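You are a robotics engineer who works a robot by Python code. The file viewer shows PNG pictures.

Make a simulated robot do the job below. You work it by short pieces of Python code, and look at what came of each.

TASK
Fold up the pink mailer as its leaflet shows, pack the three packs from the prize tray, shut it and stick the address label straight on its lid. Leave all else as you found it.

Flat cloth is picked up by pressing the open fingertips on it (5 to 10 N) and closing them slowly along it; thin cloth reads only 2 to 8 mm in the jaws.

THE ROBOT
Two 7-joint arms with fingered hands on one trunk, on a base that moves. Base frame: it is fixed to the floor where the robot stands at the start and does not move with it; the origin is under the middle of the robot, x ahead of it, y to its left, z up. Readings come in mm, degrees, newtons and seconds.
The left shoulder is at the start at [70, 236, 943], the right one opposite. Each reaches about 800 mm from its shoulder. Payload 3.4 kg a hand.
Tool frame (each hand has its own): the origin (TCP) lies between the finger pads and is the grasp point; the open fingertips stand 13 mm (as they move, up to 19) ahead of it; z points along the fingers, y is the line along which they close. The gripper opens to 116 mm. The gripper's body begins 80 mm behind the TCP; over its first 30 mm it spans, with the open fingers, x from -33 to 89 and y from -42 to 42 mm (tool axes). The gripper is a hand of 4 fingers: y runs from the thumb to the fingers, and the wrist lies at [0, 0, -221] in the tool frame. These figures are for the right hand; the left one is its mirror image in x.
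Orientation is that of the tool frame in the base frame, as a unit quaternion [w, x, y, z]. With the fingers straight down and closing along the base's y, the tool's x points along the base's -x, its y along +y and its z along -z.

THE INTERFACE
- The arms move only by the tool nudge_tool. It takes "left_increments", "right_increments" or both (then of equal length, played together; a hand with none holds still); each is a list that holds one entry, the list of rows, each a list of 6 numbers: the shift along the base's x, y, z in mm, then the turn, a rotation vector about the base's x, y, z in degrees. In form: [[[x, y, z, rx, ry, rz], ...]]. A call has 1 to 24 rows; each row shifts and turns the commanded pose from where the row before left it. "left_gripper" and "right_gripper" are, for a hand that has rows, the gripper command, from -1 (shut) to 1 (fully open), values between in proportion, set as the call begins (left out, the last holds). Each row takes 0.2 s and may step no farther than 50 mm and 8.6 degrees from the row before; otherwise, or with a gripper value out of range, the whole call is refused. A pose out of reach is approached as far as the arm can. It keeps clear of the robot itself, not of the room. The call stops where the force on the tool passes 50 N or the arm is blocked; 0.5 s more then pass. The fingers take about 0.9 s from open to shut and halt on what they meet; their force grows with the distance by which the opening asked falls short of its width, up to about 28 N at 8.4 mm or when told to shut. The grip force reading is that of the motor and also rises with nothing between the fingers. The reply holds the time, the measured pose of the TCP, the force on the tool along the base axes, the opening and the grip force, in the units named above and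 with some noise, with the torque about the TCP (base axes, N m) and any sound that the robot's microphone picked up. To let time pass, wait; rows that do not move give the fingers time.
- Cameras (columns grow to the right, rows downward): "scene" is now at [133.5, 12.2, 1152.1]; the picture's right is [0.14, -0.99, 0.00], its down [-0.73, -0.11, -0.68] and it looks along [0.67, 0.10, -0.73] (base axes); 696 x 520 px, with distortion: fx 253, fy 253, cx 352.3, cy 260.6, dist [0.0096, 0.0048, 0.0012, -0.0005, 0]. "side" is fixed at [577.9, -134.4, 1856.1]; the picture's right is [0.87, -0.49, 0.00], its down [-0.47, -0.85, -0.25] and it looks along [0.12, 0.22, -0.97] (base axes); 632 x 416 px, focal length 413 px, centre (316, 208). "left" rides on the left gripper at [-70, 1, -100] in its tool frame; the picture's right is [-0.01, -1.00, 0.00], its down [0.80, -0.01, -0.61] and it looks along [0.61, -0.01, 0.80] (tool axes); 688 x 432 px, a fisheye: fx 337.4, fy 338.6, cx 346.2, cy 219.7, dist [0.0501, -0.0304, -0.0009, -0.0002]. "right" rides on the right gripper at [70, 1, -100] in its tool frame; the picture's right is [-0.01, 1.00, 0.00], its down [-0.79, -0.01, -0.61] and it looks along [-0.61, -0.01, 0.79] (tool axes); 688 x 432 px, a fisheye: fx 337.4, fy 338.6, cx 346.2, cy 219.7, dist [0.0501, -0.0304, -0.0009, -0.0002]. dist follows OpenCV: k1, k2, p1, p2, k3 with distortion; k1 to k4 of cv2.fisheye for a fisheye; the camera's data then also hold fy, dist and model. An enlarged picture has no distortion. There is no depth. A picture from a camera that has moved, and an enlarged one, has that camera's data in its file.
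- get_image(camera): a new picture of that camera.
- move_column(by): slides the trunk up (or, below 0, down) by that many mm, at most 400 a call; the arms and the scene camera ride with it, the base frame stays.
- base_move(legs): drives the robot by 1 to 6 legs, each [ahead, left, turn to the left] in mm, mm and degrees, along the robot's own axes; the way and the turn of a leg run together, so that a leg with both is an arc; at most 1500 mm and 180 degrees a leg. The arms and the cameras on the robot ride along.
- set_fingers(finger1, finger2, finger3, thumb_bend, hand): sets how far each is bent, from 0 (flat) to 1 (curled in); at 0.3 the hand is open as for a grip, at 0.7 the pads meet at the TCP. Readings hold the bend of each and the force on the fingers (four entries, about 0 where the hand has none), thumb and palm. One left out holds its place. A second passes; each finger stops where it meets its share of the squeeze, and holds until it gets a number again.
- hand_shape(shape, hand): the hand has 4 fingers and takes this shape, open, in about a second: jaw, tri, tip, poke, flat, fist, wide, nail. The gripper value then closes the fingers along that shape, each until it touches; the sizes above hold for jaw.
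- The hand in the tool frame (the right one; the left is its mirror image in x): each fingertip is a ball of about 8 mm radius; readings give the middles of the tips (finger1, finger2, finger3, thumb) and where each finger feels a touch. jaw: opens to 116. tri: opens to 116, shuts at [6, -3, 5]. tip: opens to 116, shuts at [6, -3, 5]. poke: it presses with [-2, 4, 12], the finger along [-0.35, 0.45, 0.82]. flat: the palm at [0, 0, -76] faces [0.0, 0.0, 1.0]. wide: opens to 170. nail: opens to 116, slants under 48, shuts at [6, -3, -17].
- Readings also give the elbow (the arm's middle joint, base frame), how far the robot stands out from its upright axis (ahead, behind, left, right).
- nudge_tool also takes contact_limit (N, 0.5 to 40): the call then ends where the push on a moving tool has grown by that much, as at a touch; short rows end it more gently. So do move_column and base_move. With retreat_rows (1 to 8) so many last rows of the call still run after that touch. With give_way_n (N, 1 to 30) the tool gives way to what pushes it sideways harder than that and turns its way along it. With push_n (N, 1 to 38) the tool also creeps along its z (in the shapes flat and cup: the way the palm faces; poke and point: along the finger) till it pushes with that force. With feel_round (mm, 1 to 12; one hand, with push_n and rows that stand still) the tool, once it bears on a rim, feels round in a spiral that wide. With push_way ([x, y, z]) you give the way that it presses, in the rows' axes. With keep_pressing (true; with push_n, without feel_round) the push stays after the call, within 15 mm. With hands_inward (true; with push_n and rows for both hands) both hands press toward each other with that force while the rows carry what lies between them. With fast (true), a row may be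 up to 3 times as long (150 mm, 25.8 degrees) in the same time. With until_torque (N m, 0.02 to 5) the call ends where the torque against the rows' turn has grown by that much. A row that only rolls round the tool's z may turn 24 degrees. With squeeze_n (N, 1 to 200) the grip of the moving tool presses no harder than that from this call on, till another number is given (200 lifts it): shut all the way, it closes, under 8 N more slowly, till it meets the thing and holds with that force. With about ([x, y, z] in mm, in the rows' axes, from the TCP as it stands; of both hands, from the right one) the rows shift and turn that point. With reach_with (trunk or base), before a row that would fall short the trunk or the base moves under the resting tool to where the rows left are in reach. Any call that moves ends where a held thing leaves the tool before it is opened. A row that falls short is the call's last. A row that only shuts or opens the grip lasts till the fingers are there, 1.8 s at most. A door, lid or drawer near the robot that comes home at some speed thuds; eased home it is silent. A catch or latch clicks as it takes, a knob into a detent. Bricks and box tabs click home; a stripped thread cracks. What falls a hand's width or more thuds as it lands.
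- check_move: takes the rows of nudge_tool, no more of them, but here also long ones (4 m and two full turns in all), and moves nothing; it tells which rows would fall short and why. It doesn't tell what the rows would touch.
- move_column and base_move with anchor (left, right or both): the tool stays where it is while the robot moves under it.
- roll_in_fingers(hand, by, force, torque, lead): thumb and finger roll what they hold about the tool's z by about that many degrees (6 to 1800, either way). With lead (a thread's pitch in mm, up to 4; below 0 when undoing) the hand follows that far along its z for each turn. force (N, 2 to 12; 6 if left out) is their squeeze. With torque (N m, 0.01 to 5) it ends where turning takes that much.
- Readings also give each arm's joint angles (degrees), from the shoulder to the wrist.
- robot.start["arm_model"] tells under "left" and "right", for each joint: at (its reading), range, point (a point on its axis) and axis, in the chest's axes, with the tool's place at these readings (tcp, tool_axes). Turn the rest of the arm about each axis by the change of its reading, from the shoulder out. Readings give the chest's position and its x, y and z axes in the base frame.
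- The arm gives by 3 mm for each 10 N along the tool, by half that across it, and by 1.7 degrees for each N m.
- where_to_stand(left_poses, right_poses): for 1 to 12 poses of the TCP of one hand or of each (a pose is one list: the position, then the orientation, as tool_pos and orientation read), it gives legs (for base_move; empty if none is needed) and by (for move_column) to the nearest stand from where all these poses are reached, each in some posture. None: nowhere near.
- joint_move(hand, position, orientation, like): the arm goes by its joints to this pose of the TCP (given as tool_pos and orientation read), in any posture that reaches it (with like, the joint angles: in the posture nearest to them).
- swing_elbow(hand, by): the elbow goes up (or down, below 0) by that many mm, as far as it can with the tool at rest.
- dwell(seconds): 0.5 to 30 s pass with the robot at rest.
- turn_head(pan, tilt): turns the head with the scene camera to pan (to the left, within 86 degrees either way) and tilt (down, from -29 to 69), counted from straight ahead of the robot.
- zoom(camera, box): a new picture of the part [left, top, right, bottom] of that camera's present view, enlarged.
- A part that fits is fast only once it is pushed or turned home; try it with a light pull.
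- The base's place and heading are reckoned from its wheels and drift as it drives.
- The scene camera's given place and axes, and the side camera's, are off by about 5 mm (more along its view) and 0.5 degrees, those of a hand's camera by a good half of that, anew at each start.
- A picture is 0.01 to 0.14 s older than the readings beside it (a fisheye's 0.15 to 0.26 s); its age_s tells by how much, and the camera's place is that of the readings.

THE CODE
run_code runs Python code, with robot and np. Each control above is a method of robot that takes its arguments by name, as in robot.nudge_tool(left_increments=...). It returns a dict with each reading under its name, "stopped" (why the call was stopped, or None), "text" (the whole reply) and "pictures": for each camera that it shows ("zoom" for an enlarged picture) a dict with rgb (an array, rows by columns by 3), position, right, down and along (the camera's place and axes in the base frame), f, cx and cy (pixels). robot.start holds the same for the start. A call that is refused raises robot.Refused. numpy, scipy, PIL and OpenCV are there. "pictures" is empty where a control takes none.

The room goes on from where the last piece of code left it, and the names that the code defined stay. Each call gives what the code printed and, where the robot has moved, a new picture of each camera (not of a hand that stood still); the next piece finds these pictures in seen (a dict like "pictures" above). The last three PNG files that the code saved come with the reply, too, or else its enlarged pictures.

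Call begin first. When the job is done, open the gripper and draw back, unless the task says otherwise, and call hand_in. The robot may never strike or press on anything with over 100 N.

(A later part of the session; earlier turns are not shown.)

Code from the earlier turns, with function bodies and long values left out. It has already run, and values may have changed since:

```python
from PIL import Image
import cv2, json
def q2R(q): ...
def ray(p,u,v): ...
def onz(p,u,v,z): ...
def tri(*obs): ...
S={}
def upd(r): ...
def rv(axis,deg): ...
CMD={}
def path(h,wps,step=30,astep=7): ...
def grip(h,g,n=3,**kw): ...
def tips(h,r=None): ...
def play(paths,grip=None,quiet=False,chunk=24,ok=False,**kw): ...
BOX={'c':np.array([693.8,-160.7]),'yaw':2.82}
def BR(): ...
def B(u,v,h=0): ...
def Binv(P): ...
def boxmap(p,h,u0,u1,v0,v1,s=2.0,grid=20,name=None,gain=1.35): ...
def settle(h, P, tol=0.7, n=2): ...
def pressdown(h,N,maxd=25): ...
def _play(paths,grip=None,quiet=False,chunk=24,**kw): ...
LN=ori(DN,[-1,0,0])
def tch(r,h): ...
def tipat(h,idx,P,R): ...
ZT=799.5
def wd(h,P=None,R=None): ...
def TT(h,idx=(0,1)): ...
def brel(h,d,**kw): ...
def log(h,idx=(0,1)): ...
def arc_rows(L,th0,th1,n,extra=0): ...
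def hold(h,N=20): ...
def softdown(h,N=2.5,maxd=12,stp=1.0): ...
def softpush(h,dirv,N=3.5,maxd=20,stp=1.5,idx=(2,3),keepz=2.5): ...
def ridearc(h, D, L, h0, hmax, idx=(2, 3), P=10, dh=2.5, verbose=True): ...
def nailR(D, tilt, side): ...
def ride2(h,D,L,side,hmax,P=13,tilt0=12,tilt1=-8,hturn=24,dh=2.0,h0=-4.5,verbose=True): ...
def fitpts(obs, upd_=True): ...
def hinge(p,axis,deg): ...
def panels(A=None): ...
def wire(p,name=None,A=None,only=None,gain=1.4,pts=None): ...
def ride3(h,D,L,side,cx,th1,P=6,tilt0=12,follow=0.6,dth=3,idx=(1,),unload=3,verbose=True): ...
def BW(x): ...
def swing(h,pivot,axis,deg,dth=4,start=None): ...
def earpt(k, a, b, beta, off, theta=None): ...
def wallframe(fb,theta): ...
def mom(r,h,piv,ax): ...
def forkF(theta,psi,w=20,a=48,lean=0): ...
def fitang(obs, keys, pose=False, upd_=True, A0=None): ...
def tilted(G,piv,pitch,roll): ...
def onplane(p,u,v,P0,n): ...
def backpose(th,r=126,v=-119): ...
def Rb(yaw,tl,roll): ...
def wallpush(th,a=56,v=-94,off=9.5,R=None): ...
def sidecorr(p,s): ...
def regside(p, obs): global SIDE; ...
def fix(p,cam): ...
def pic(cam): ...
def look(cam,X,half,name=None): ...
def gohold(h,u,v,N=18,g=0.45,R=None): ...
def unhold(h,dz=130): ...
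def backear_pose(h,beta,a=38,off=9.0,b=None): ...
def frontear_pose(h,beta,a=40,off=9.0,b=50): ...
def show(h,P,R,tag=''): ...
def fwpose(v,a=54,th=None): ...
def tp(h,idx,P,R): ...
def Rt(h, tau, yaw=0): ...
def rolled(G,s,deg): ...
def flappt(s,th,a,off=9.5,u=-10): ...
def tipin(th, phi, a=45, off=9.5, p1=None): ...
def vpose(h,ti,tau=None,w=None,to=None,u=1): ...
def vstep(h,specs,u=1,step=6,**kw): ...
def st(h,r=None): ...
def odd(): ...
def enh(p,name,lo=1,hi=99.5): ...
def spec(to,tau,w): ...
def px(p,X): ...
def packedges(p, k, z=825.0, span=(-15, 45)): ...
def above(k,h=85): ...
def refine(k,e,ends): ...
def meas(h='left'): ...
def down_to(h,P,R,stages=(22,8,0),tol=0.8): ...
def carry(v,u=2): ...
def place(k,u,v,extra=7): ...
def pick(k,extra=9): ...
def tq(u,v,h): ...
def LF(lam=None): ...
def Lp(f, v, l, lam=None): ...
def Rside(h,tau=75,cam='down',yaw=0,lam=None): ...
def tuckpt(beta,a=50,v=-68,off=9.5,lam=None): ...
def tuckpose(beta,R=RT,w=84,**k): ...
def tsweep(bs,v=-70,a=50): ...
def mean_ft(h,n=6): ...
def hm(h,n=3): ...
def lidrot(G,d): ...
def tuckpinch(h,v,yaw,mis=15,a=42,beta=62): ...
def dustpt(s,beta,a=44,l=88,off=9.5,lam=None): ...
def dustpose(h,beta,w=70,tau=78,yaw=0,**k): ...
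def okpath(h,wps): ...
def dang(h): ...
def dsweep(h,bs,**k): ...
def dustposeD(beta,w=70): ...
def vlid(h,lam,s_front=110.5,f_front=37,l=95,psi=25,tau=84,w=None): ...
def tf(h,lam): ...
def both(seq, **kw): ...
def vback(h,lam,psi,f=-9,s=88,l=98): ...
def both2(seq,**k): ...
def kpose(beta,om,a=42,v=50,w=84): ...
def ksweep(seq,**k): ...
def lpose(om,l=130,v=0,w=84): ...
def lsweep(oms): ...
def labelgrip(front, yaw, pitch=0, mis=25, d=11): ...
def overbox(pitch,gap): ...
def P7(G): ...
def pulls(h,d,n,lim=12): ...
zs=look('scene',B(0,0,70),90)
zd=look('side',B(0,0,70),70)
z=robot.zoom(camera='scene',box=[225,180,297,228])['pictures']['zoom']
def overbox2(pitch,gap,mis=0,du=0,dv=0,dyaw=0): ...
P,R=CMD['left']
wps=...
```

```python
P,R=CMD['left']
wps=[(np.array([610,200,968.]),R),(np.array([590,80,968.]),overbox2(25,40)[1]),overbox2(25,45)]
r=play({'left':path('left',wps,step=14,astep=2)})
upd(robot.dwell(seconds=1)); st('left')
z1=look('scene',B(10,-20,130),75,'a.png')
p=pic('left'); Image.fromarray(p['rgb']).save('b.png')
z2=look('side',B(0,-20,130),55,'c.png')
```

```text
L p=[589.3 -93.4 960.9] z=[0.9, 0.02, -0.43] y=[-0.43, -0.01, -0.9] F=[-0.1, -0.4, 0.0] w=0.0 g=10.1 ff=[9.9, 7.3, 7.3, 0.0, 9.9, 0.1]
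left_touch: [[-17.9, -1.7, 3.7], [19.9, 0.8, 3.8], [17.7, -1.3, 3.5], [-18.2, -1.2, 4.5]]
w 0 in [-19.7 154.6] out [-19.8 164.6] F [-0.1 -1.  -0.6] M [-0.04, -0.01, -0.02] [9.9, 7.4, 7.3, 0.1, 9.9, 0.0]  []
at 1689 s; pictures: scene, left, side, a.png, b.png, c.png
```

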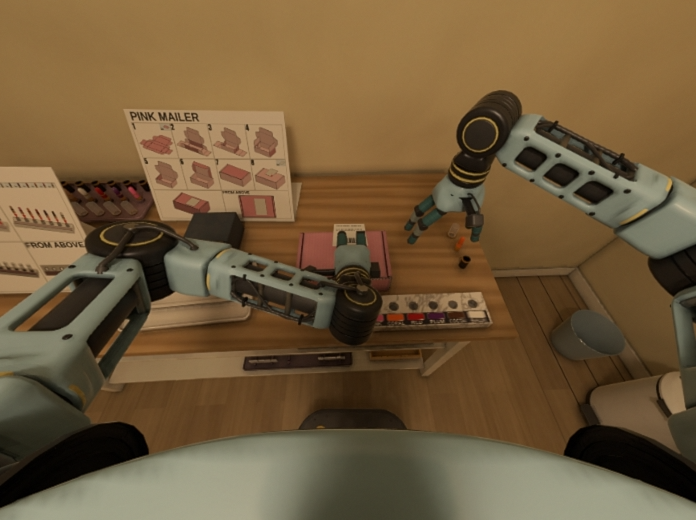

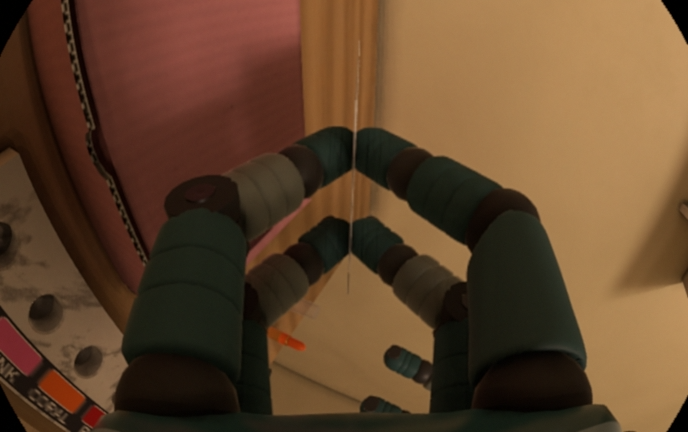

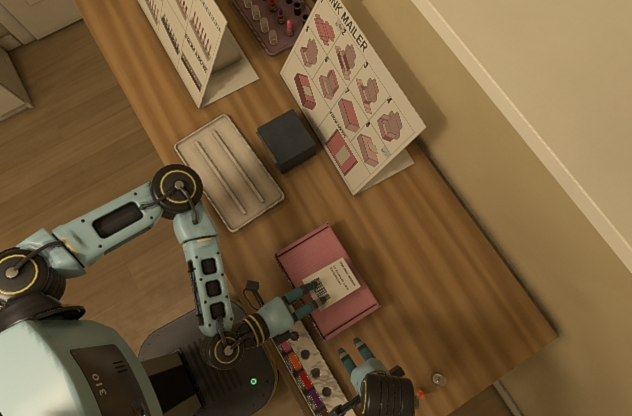

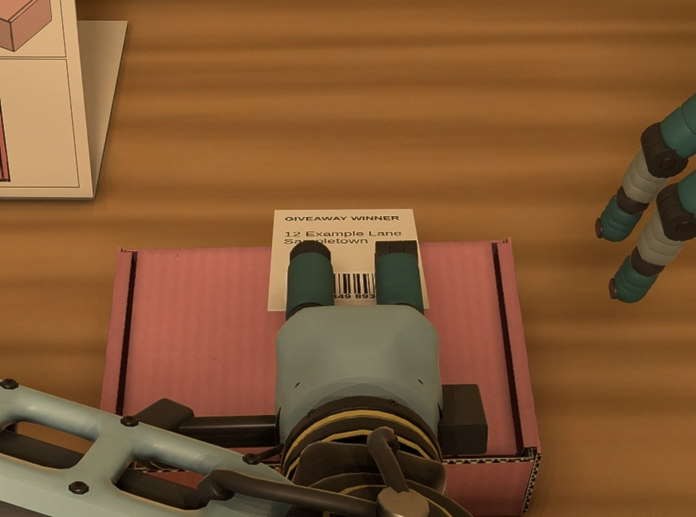

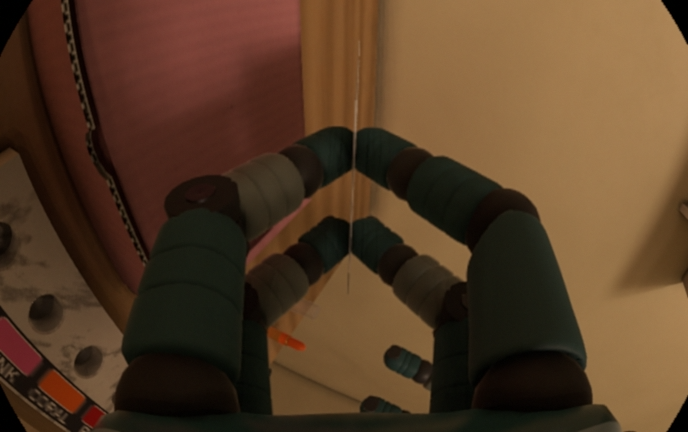

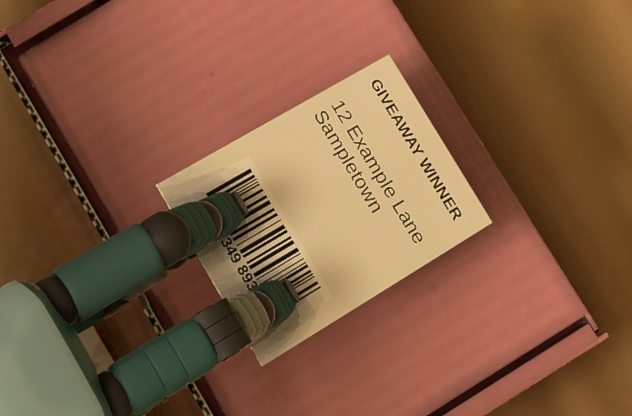

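```python
def measR(h): return q2R(S[h+'_orientation'])
def onplane(p,u,v,P0,n):
    o,d=ray(p,u,v); return o+d*((P0-o)@n)/(d@n)
def refine(p,uv,win=5):
    g=cv2.cvtColor(p['rgb'].astype(np.uint8),cv2.COLOR_RGB2GRAY)
    c=np.array([uv],np.float32).reshape(-1,1,2)
    return cv2.cornerSubPix(g,c,(win,win),(-1,-1),(3,40,0.01)).reshape(-1,2)
cs={'BL':(274.5,210),'BR':(413.5,209),'FL':(267.5,311),'FR':(429.5,309)}
cd={'BL':(388,55),'BR':(492,222.5),'FL':(155.5,185),'FR':(262,365.5)}
Pm,Rm=meas('left'),measR('left'); n=Rm.apply([0,1,0])
for k in cs:
    X1=onplane(z1,*cs[k],Pm-0.5*n,n); X2=onplane(z2,*cd[k],Pm-0.5*n,n); X3,e=tri((z1,*cs[k]),(z2,*cd[k]))
    print(k,'scene',Binv(X1).round(1),'side',Binv(X2).round(1),'tri',Binv(X3).round(1),e,' tool(side)',Rm.inv().apply(X2-Pm).round(1),' tool(tri)',Rm.inv().apply(X3-Pm).round(1))
# box reference corners in both views
for nm,a,b_ in (('backR',(510,238),(609,335)),):
    print(nm,Binv(onz(z1,*a,ZT+71)).round(1),Binv(onz(z2,*b_,ZT+71)).round(1))
```

```text
BL scene [ 62.5  20.7 113.5] side [ 55.7  17.9 116.7] tri [ 55.2  18.9 121.1] [1.3, 1.3]  tool(side) [-37.5  -0.5 106. ]  tool(tri) [-38.5  -4.3 103.7]
BR scene [ 59.9 -56.9 114.4] side [ 55.6 -58.4 116.4] tri [ 55.3 -57.5 119.1] [1.0, 1.0]  tool(side) [ 38.8  -0.5 106. ]  tool(tri) [ 37.8  -2.8 104.7]
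FL scene [-50.7  19.6 166.9] side [-49.5  17.3 166.4] tri [-49.4  18.6 165.2] [1.2, 1.2]  tool(side) [-36.9  -0.5 -10.3]  tool(tri) [-38.1   0.5  -9.7]
FR scene [-52.2 -55.7 167.4] side [-49.5 -58.4 166.1] tri [-49.3 -57.3 163.4] [1.2, 1.2]  tool(side) [ 38.9  -0.5 -10.1]  tool(tri) [37.7  1.8 -8.9]
backR [  74.9 -117.1   71. ] [  77.1 -120.1   71. ]
at 1689 s; pictures: none, as the robot has not moved
```

```python
Q=Pm+Rm.apply([0,0,4]); print('Q',Binv(Q).round(1),'pred far',(Binv(Q)[0]+101*np.cos(np.radians(23))).round(1))
def lab(phi,theta,gap=0,du=0,dv=0,dyaw=0):
    # phi label pitch, theta hand pitch; far edge at u=57.8
    Y=rv([0,0,1],BOX['yaw']+dyaw)
    far=B(57.8+du,-22.3+dv,70.3+gap); Q=far-(Y*rv([0,1,0],phi)).apply([101,0,0])
    R=Y*rv([0,1,0],theta)*rv([0,1,0],-90)*LN
    return (Q-R.apply([0,0,4]),R)
print(np.round((lab(25,25)[1]*CMD['left'][1].inv()).as_rotvec(degrees=True),2))
T=lab(28,30,gap=8); show('left',*T)
off=CMD['left'][0]-meas('left'); print(off)
r=play({'left':path('left',[(T[0]+off,T[1])],step=5,astep=1)})
settle('left',T[0]); st('left')
z1=look('scene',B(10,-20,100),75,'a.png')
p=pic('left'); Image.fromarray(p['rgb']).save('b.png')
z2=look('side',B(0,-20,100),55,'c.png')
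```

```text
Q [-36.8 -19.6 159.7] pred far 56.1
[0. 0. 0.]
 B [-34.8 -22.3 127.7] z [ 0.9  0.  -0.5] y [-0.5 -0.  -0.9] x [ 0. -1.  0.] wd 356.0
[ 1.7 -0.9 -1.1]
L p=[594.7 -97.8 928.1] z=[0.87, 0.02, -0.5] y=[-0.5, -0.01, -0.87] F=[-0.6, 0.6, -0.3] w=0.0 g=10.1 ff=[10.0, 7.3, 7.3, 0.0, 9.9, 0.1]
left_touch: [[-18.4, -1.9, 3.7], [19.4, 0.0, 3.8], [17.9, -0.9, 4.0], [-19.2, -1.5, 4.0]]
w 0 in [-23.  122.2] out [-23.  131.7] F [-0.7 -0.6  0.1] M [-0.02, 0.01, 0.01] [10.0, 7.4, 7.2, 0.1, 9.9, 0.1]  []
at 1694 s; pictures: scene, left, side, a.png, b.png, c.png
```

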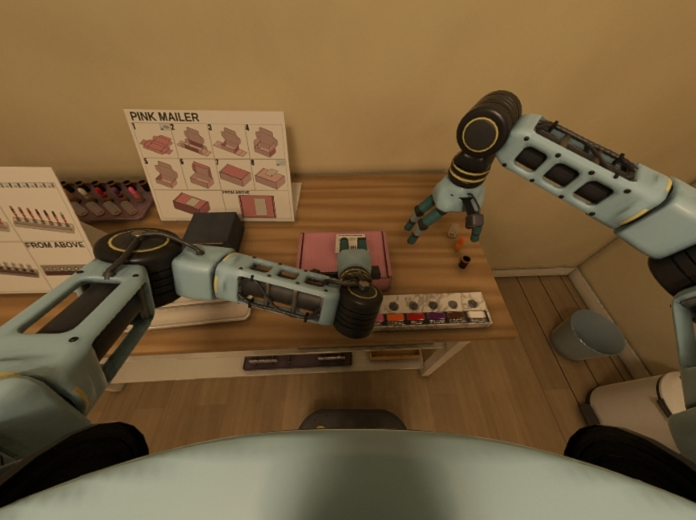

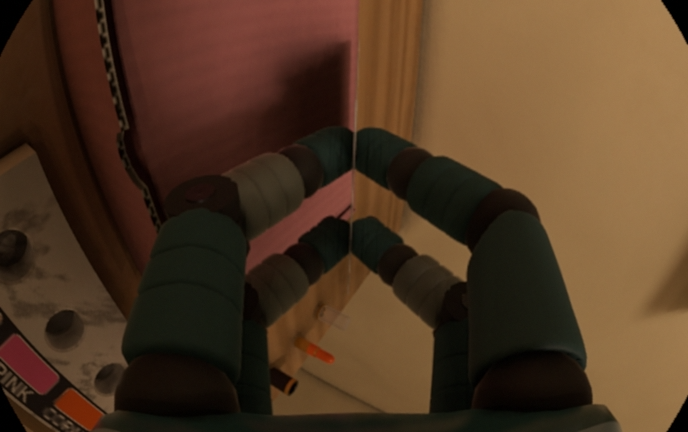

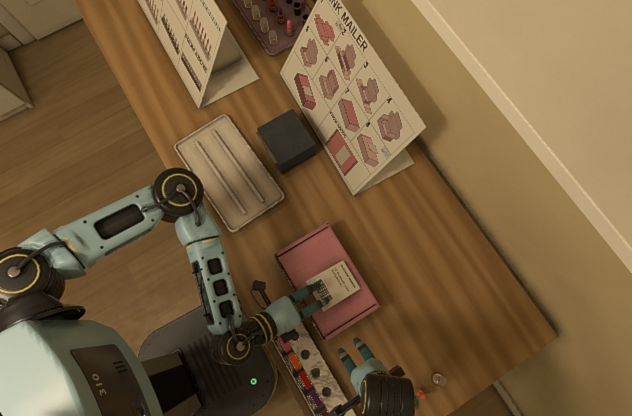

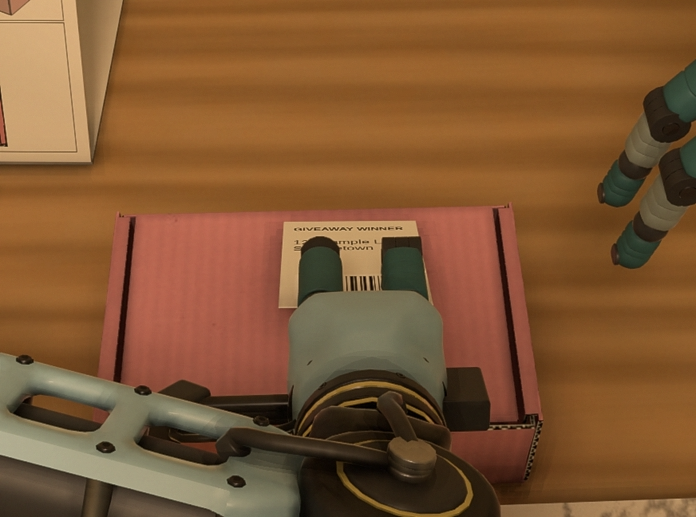

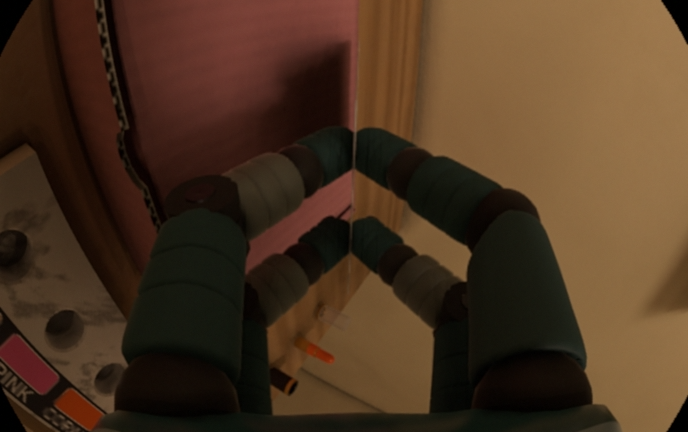

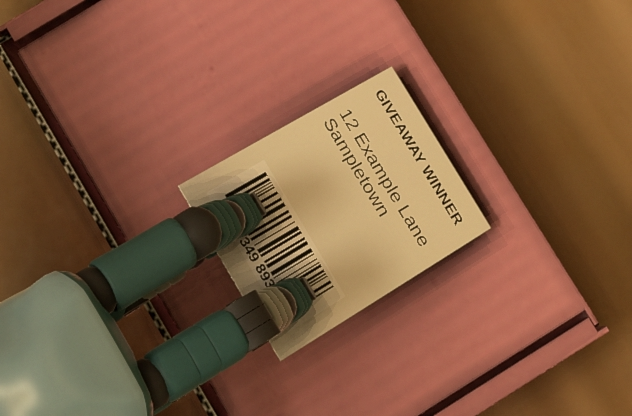

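```python
def sfix(p):
    p=dict(p); p['position']=np.array(p['position'])+BR().apply([-1.0,3.0,0]); return p
z2s=sfix(z2)
cs={'BL':(283.5,221.5),'BR':(415.5,220.5),'FL':(278.5,308)}
cd={'BL':(391.5,67.5),'BR':(490.5,227),'FL':(178.5,185),'FR':(279.5,360.5)}
for k in cs:
    X3,e=tri((z1,*cs[k]),(z2s,*cd[k])); print(k,Binv(X3).round(1),e)
print('FR',Binv(onz(z2s,*cd['FR'],X3[2])).round(1))
print('Q',Binv(meas('left')+measR('left').apply([0,0,4])).round(1))
a=boxmap(z2s,71,-95,95,-135,60,s=3.5,grid=20,name='a.png')
```

```text
BL [56.2 16.9 81.2] [0.0, 0.0]
BR [ 56.3 -58.6  79.3] [0.3, 0.3]
FL [-43.7  16.5 133.2] [0.4, 0.4]
FR [-44.7 -58.9 133.2]
Q [-29.7 -22.9 127.1]
at 1694 s; pictures: a.png
```

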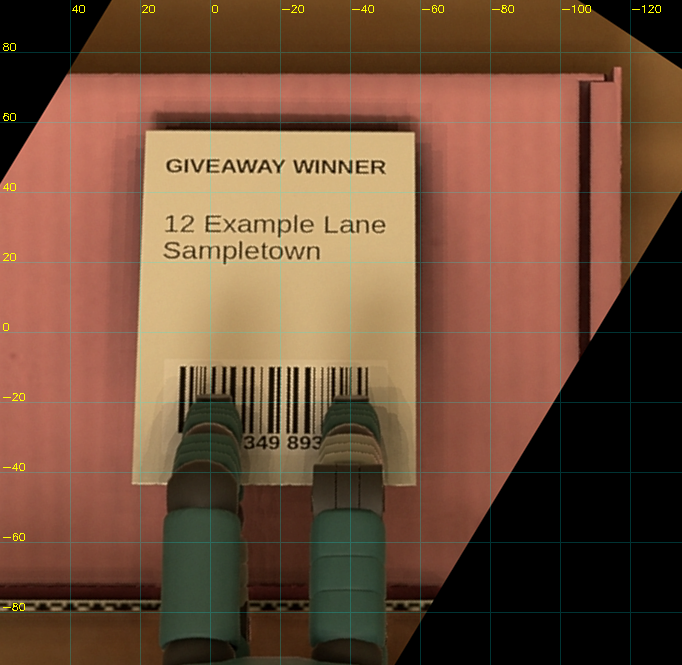

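```python
off=CMD['left'][0]-meas('left'); print(off)
def golab(*a,**k):
    global off
    T=lab(*a,**k)
    r=play({'left':path('left',[(T[0]+off,T[1])],step=2,astep=1)},quiet=True); upd(robot.dwell(seconds=0.5))
    print(a,'err',(meas('left')-T[0]).round(1),S['left_ft_force'],S['left_torque'],S['left_finger forces'])
    off=off-0.6*(meas('left')-T[0])
K=dict(du=1.2,dv=0.4)
golab(28,30,3,**K); golab(28,30,0,**K)
for ph in (25,22,19):
    golab(ph,30,0,**K)
    if np.linalg.norm(S['left_ft_force'])>4: break
z1=look('scene',B(10,-20,90),75,'a.png')
p=pic('left'); Image.fromarray(p['rgb']).save('b.png')
z2=sfix(look('side',B(0,-20,90),55)); a=boxmap(z2,70.5,-95,95,-135,60,s=3.5,grid=20,name='c.png')
```

```text
[ 2.4  0.1 -3.2]
(28, 30, 3) err [-0.1  0.6 -1.8] [0.7, -0.2, -1.2] [-0.04, -0.02, -0.03] [9.9, 7.4, 7.3, 0.0, 9.9, 0.0]
(28, 30, 0) err [ 0.   0.6 -0. ] [0.8, 0.0, 0.0] [0.01, 0.01, -0.03] [10.1, 7.3, 7.4, 0.0, 10.0, 0.0]
(25, 30, 0) err [-0.1  0.1  1.3] [0.3, 0.6, 0.1] [-0.02, -0.02, -0.02] [10.2, 7.3, 7.8, 0.0, 10.0, 0.0]
(22, 30, 0) err [-0.8 -1.2 -0.3] [0.7, 0.5, 0.8] [-0.03, -0.07, 0.0] [10.5, 7.5, 8.2, 0.0, 10.2, 0.0]
(19, 30, 0) err [-0.2 -1.2 -1.5] [1.1, -0.4, 1.5] [-0.02, -0.03, -0.01] [10.4, 7.9, 8.7, 0.0, 10.2, 0.1]
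at 1701 s; pictures: scene, left, side, a.png, b.png, c.png
```

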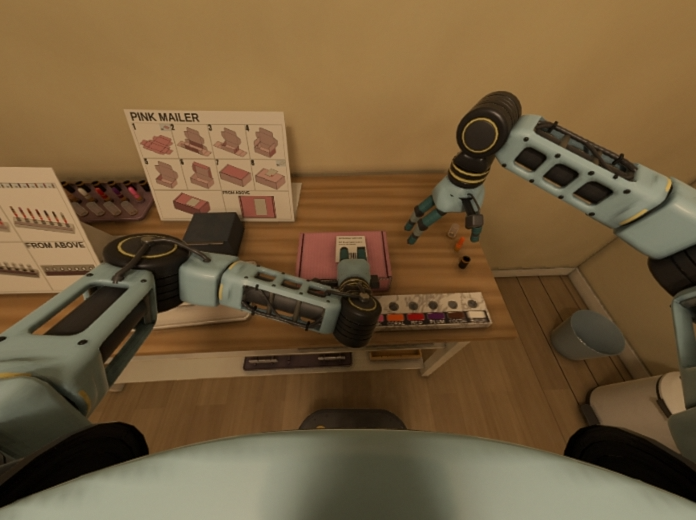

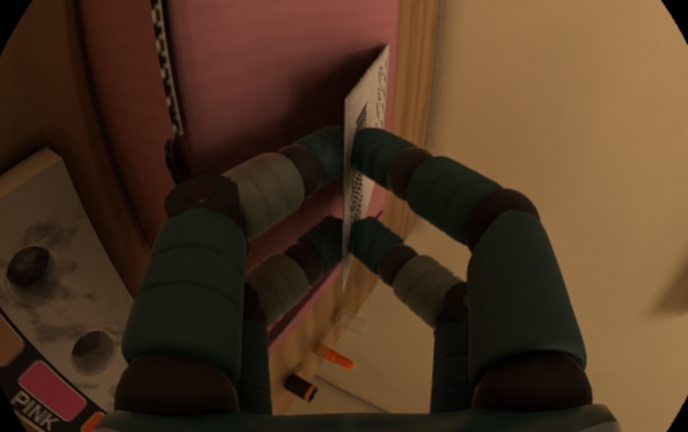

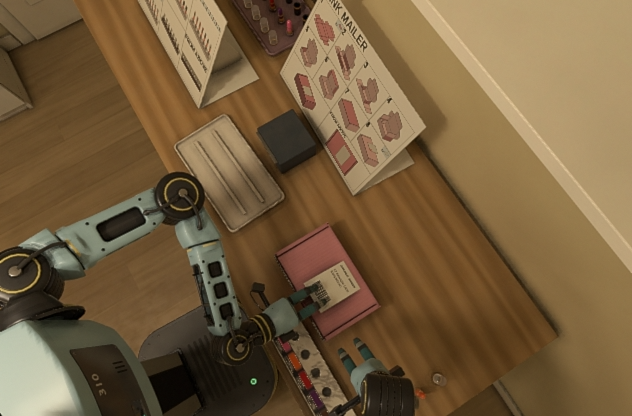

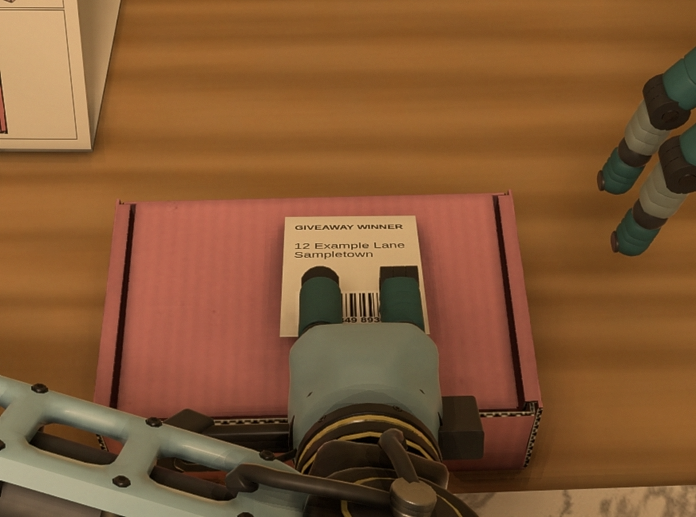

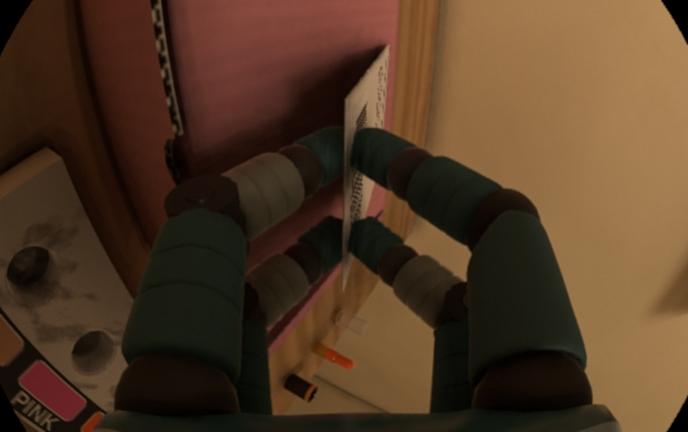

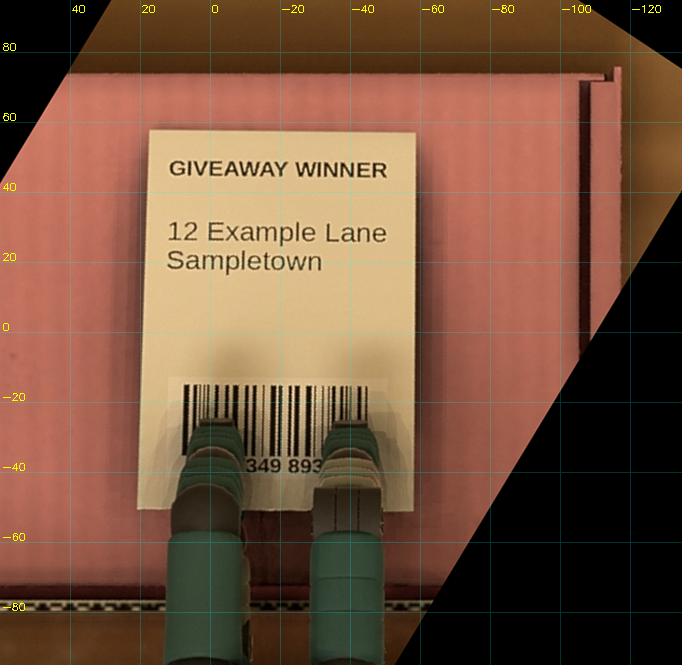

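```python
K=dict(du=1.2,dv=0.6,dyaw=0.4)
for ph,th in ((17,30),(15,31),(13,31)):
    golab(ph,th,0,**K)
    if np.linalg.norm(S['left_ft_force'])>3.5: break
print(mean_ft('left',3)); print(np.array([Binv(t) for t in tips('left')]).round(1))
z1=look('scene',B(10,-20,90),75,'a.png')
p=pic('left'); Image.fromarray(np.clip(p['rgb']*1.5,0,255).astype(np.uint8)).save('b.png')
z2=sfix(look('side',B(0,-20,90),55)); a=boxmap(z2,70.5,-95,95,-135,60,s=3.5,grid=20,name='c.png')
```

```text
(17, 30, 0) err [ 0.5 -0.1 -0.3] [0.3, -0.4, 0.9] [-0.02, -0.08, -0.02] [10.4, 8.0, 8.8, 0.0, 10.1, 0.1]
(15, 31, 0) err [ 0.2  0.1 -0.2] [-0.2, 0.6, 1.5] [-0.03, -0.06, -0.01] [10.0, 7.7, 8.8, 0.1, 9.6, 0.1]
(13, 31, 0) err [ 0.6 -0.1 -0.3] [-0.9, 0.7, 1.6] [-0.06, -0.09, 0.01] [10.3, 8.0, 9.2, 0.0, 9.8, 0.0]
(array([0.3, 0.1, 1. ]), array([-0. , -0.1, -0. ]))
[[-40.9  -3.7  88.1]
 [-42.7 -41.5  87.7]
 [-35.5 -41.6  97.5]
 [-35.1  -4.1  99.3]]
at 1707 s; pictures: scene, left, side, a.png, b.png, c.png
```

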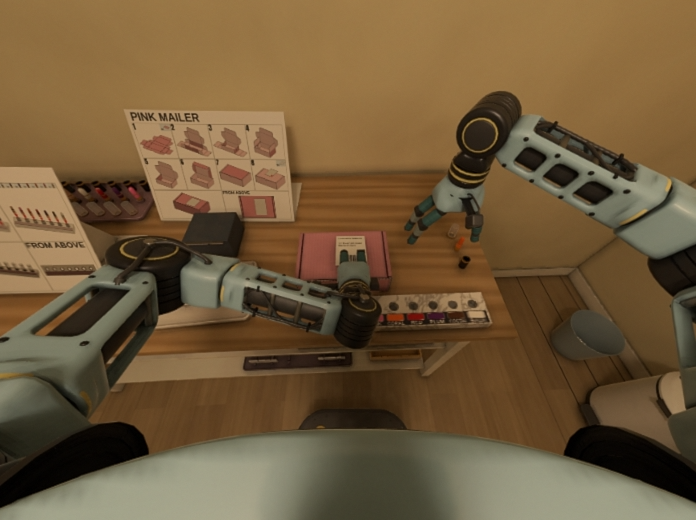

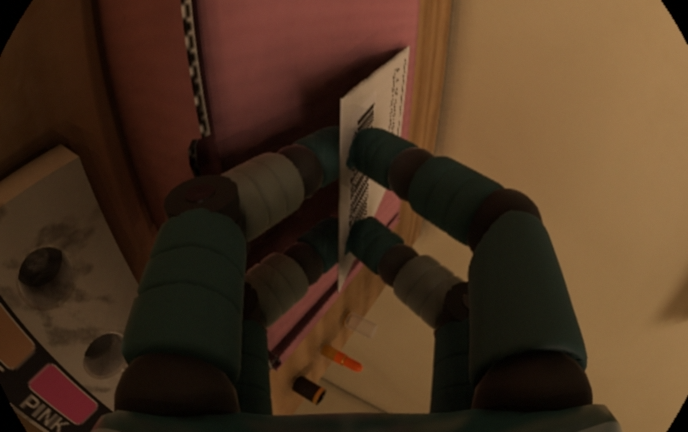

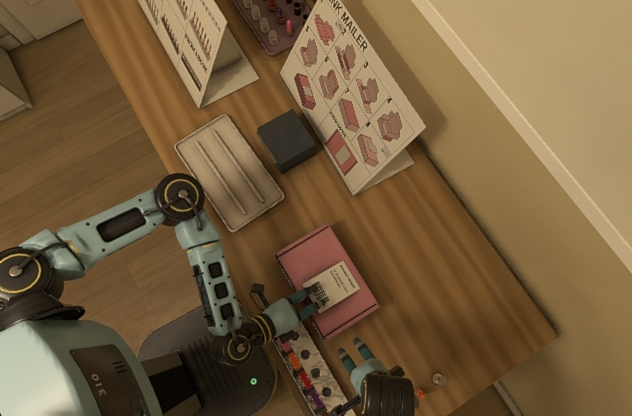

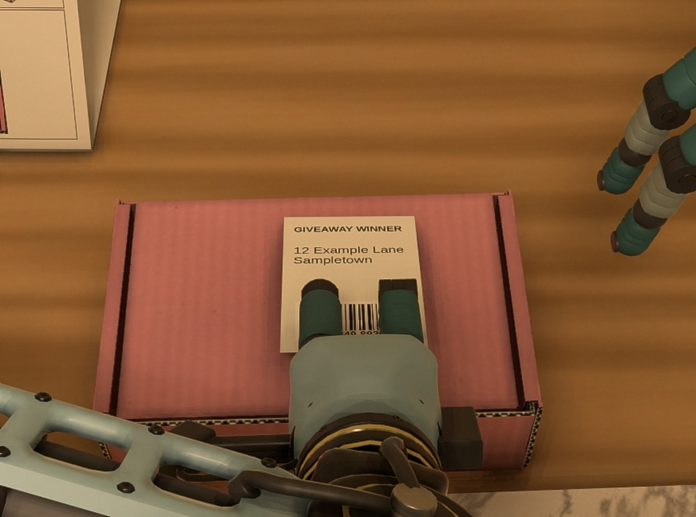

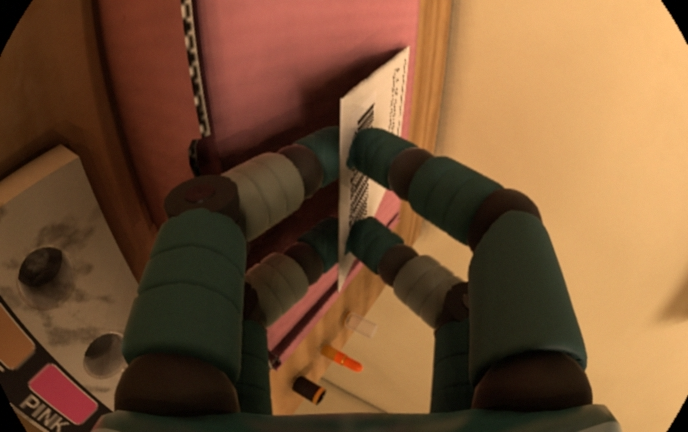

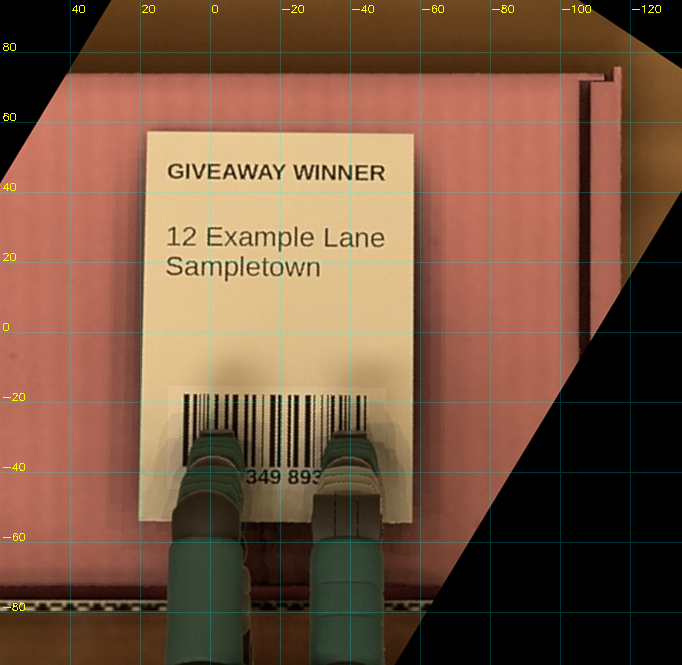

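```python
upd(robot.hand_shape(shape='wide',hand='right'))
print(S['right_fingertips'],S['right_bend'],S['right_shape'])
Rr=Rt('right',3)
Pp=tipat('right',[0],B(46,-20.5,81),Rr); show('right',Pp,Rr)
wps=[(Pp+[0,-60,70],Rr),(Pp+[0,0,45],Rr),(Pp+[0,0,25],Rr)]
if okpath('right',wps+[(Pp+[0,0,-6],Rr)]):
    r=play({'right':path('right',wps,step=15)})
    upd(robot.dwell(seconds=0.5))
print(np.array([Binv(t) for t in tips('right')]).round(1)); st('left')
z1=look('scene',B(30,-40,100),80,'a.png')
z=look('left',B(46,-20,90),90,'b.png')
z2=sfix(look('side',B(0,-20,90),55)); a=boxmap(z2,70.5,-95,95,-135,60,s=3.5,grid=20,name='c.png')
```

```text
[[19.3, 93.3, -11.6], [-19.6, 92.7, -11.6], [-19.0, -93.0, -12.4], [19.3, -92.0, -11.5]] [0.0, 0.0, 0.0, 0.08] wide
 B [  65.3 -113.1   64.5] z [-0.   0.1 -1. ] y [-0.   1.   0.1] x [-1. -0.  0.] wd 537.0
right every row is in reach
R p=[ 697.6 -184.9  888.8] z=[0.0, 0.05, -1.0] y=[-0.03, 1.0, 0.05] F=[-0.8, 0.3, 0.1] w=166.9 g=0.1 ff=[0.0, 0.0, 0.1, 0.1, 0.0, 0.0]
left_touch: [[-18.4, 0.2, 2.1], [19.3, 0.5, 2.2], [19.7, -0.9, 4.9], [-18.7, -1.4, 6.6]]
[[  45.5  -21.2  106.9]
 [  83.2  -21.2  106.3]
 [  84.7 -207.1   95. ]
 [  46.1 -206.7   95.9]]
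w 0 in [-21.2  88.2] out [-21.5  98.7] F [-0.3  0.2  1. ] M [-0.04, -0.07, -0.05] [10.1, 8.4, 9.6, 0.1, 9.9, 0.0]  []
at 1712 s; pictures: scene, right, side, a.png, b.png, c.png
```

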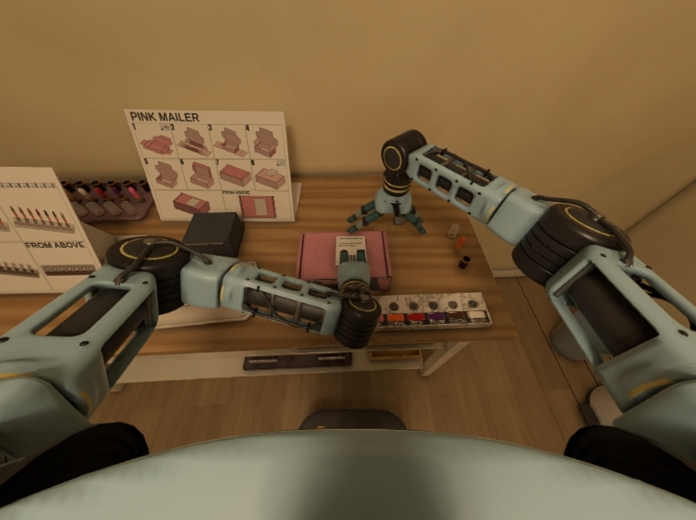

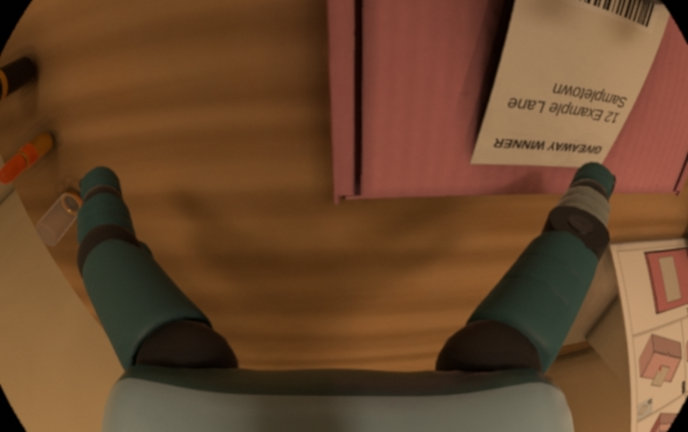

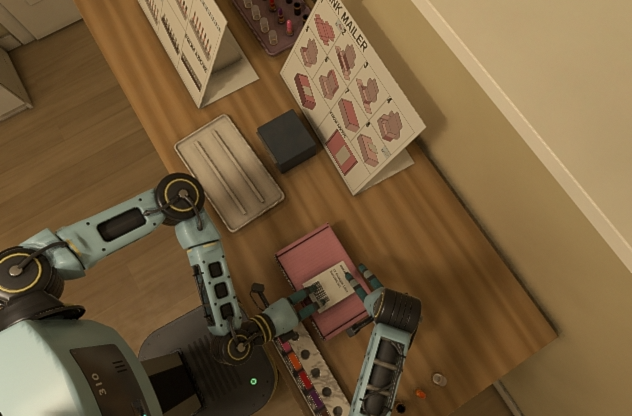

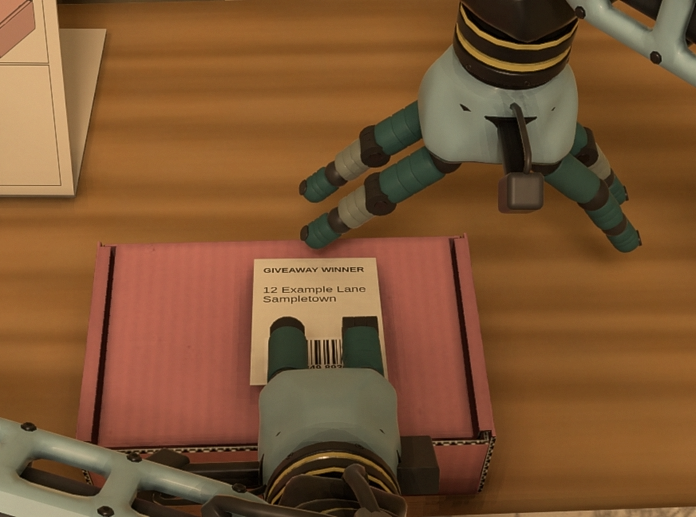

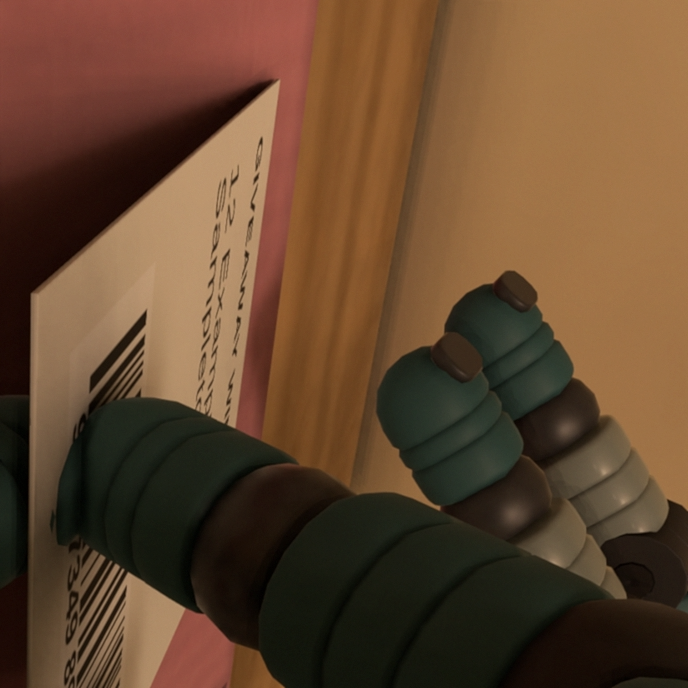

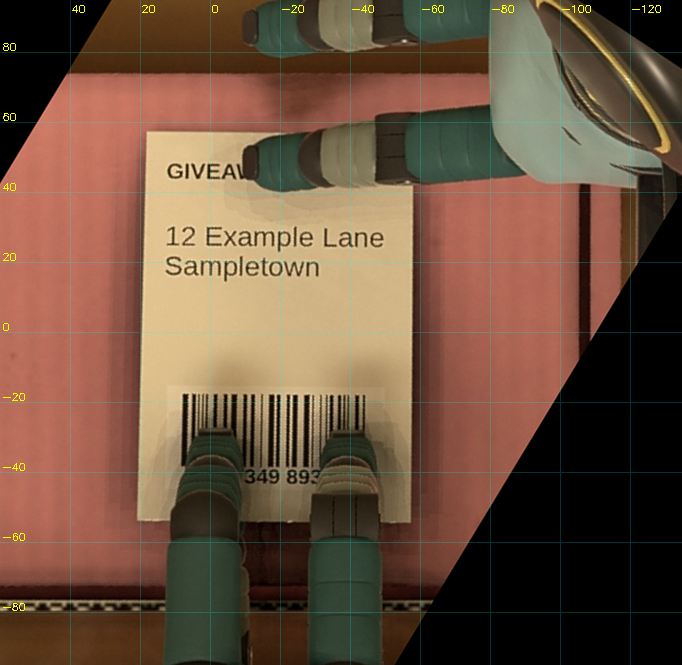

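```python
P,R=CMD['right']
r=play({'right':path('right',[(P+[0,0,-17],R)],step=5)},quiet=True); upd(robot.dwell(seconds=0.5))
def creep(h,idx,target,step=0.8,n=20):
    for i in range(n):
        f=max(S[h+'_finger forces'][j] for j in idx)
        if f>=target: break
        P,R=CMD[h]; s=step if f<0.3 else step*0.7
        r=play({h:[(P+[0,0,-s],R)]*2},quiet=True); 
        print(i,Binv(tips(h)[idx[0]]).round(1),S[h+'_finger forces'],S[h+'_ft_force'],'L',S['left_ft_force'])
        if np.linalg.norm(S[h+'_ft_force'])>target+6: break
print(Binv(tips('right')[0]).round(1))
creep('right',[0],1.8,step=1.0)
upd(robot.dwell(seconds=0.5)); print(S['right_finger forces'],S.get('right_touch'),odd())
z=look('left',B(46,-20,80),90,'b.png')
z2=sfix(look('side',B(0,-20,90),55)); a=boxmap(z2,70.5,-95,95,-135,60,s=3.5,grid=20,name='c.png')
```

```text
[ 45.3 -22.6  90.6]
0 [ 44.5 -20.2  90.6] [0.0, 0.0, 0.0, 0.0, 0.1, 0.0] [-0.9, -0.3, 0.2] L [-0.4, -0.5, 0.5]
1 [ 44.6 -19.4  90.1] [0.1, 0.0, 0.1, 0.1, 0.1, 0.1] [-0.5, -0.4, -0.5] L [0.2, -0.3, -0.3]
2 [ 44.3 -20.7  88.4] [0.0, 0.0, 0.1, 0.1, 0.1, 0.0] [-0.2, -0.3, 0.3] L [-0.1, -0.7, -0.2]
3 [ 44.4 -19.1  87.7] [0.0, 0.1, 0.0, 0.0, 0.1, 0.0] [-0.1, -0.3, 0.3] L [-0.5, -1.2, 1.6]
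4 [ 44.7 -19.7  84.9] [0.0, 0.1, 0.0, 0.0, 0.1, 0.1] [-0.3, -0.1, -0.9] L [-0.1, -0.2, 0.9]
5 [ 44.8 -19.7  85.6] [0.1, 0.1, 0.0, 0.0, 0.0, 0.1] [0.4, -0.2, 0.4] L [0.5, -0.1, 0.2]
6 [ 43.7 -18.   85.1] [0.0, 0.0, 0.0, 0.0, 0.1, 0.0] [-0.5, 0.2, -0.2] L [-0.3, 0.3, 1.6]
7 [ 45.1 -18.4  84. ] [0.0, 0.0, 0.0, 0.0, 0.0, 0.0] [0.2, -0.2, 0.1] L [-0.4, -0.6, 1.1]
8 [ 44.9 -18.6  82.3] [0.1, 0.0, 0.1, 0.0, 0.0, 0.1] [0.0, 0.2, 0.1] L [-0.8, 0.0, 0.6]
9 [ 45.3 -19.3  82.6] [0.5, 0.1, 0.0, 0.0, 0.0, 0.1] [-0.1, 0.3, 0.3] L [-0.1, -0.5, -0.1]
10 [ 44.5 -18.5  81.9] [0.6, 0.1, 0.0, 0.0, 0.0, 0.1] [0.9, 0.1, 0.6] L [-0.5, 0.4, 0.8]
11 [ 43.4 -19.8  81.5] [2.5, 0.0, 0.1, 0.0, 0.0, 0.0] [1.4, 0.0, 3.2] L [0.0, 0.5, 0.8]
[1.7, 0.0, 0.1, 0.0, 0.0, 0.1] [[20.1, 94.0, -7.0], None, None, None] []
at 1722 s; pictures: scene, right, side, b.png, c.png
```

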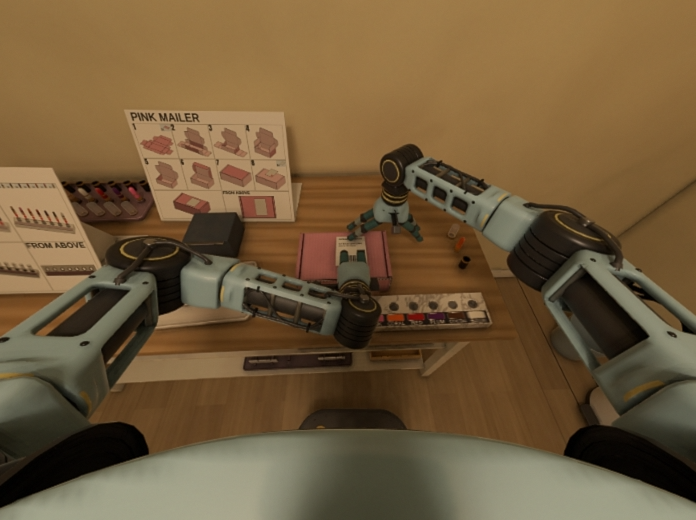

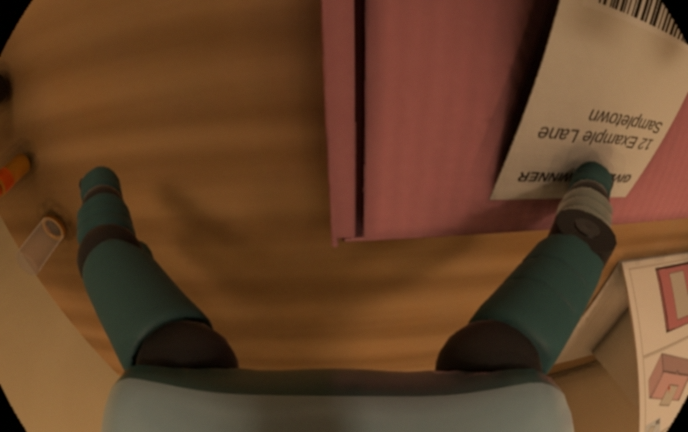

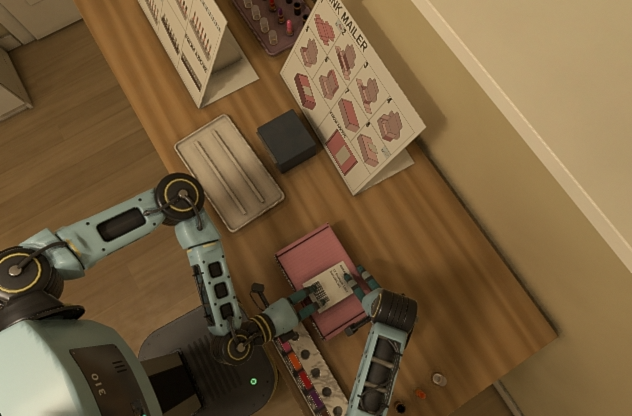

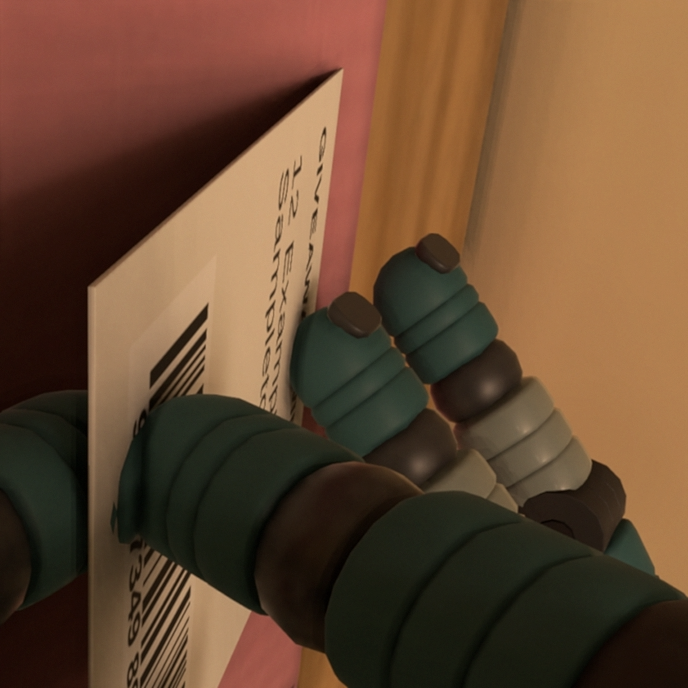

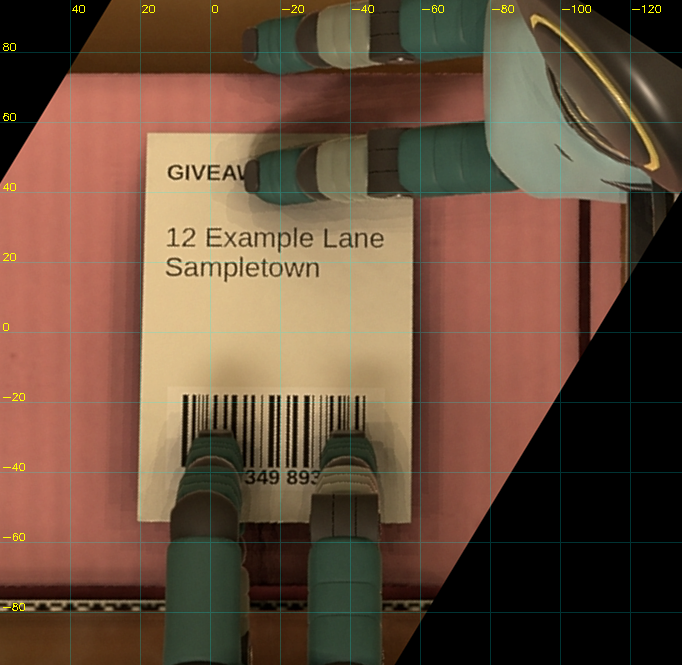

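```python
r=play({'right':[CMD['right']]*6},push_n=3,keep_pressing=True,quiet=True)
print(S['right_finger forces'],S['right_ft_force'],Binv(tips('right')[0]).round(1),odd())
r=grip('left',7/58-1,n=6,quiet=True)
print('L',S['left_gripper_width'],S['left_finger forces'],S['left_ft_force'],np.array([Binv(t) for t in tips('left')]).round(1),odd())
upd(robot.dwell(seconds=0.5)); print('R',S['right_finger forces'],S['right_ft_force'],Binv(tips('right')[0]).round(1),odd())
p=pic('left'); Image.fromarray(np.clip(p['rgb']*1.5,0,255).astype(np.uint8)).save('b.png')
z2=sfix(look('side',B(0,-20,90),55)); a=boxmap(z2,70.5,-95,95,-135,60,s=3.5,grid=20,name='c.png')
```

```text
[3.2, 0.1, 0.0, 0.1, 0.0, 0.0] [-0.2, 1.1, 3.6] [ 44.  -18.9  81.6] []
L 5.9 [0.2, 0.1, 0.0, 0.0, 0.0, 0.0] [0.5, -1.5, -0.3] [[-42.1  -1.9  84.7]
 [-43.5 -39.8  83.5]
 [-33.5 -39.9 100.3]
 [-33.   -2.6 102.1]] []
R [3.0, 0.0, 0.1, 0.1, 0.0, 0.0] [0.1, 0.3, 3.7] [ 44.  -18.9  81.3] []
at 1726 s; pictures: scene, left, side, b.png, c.png
```

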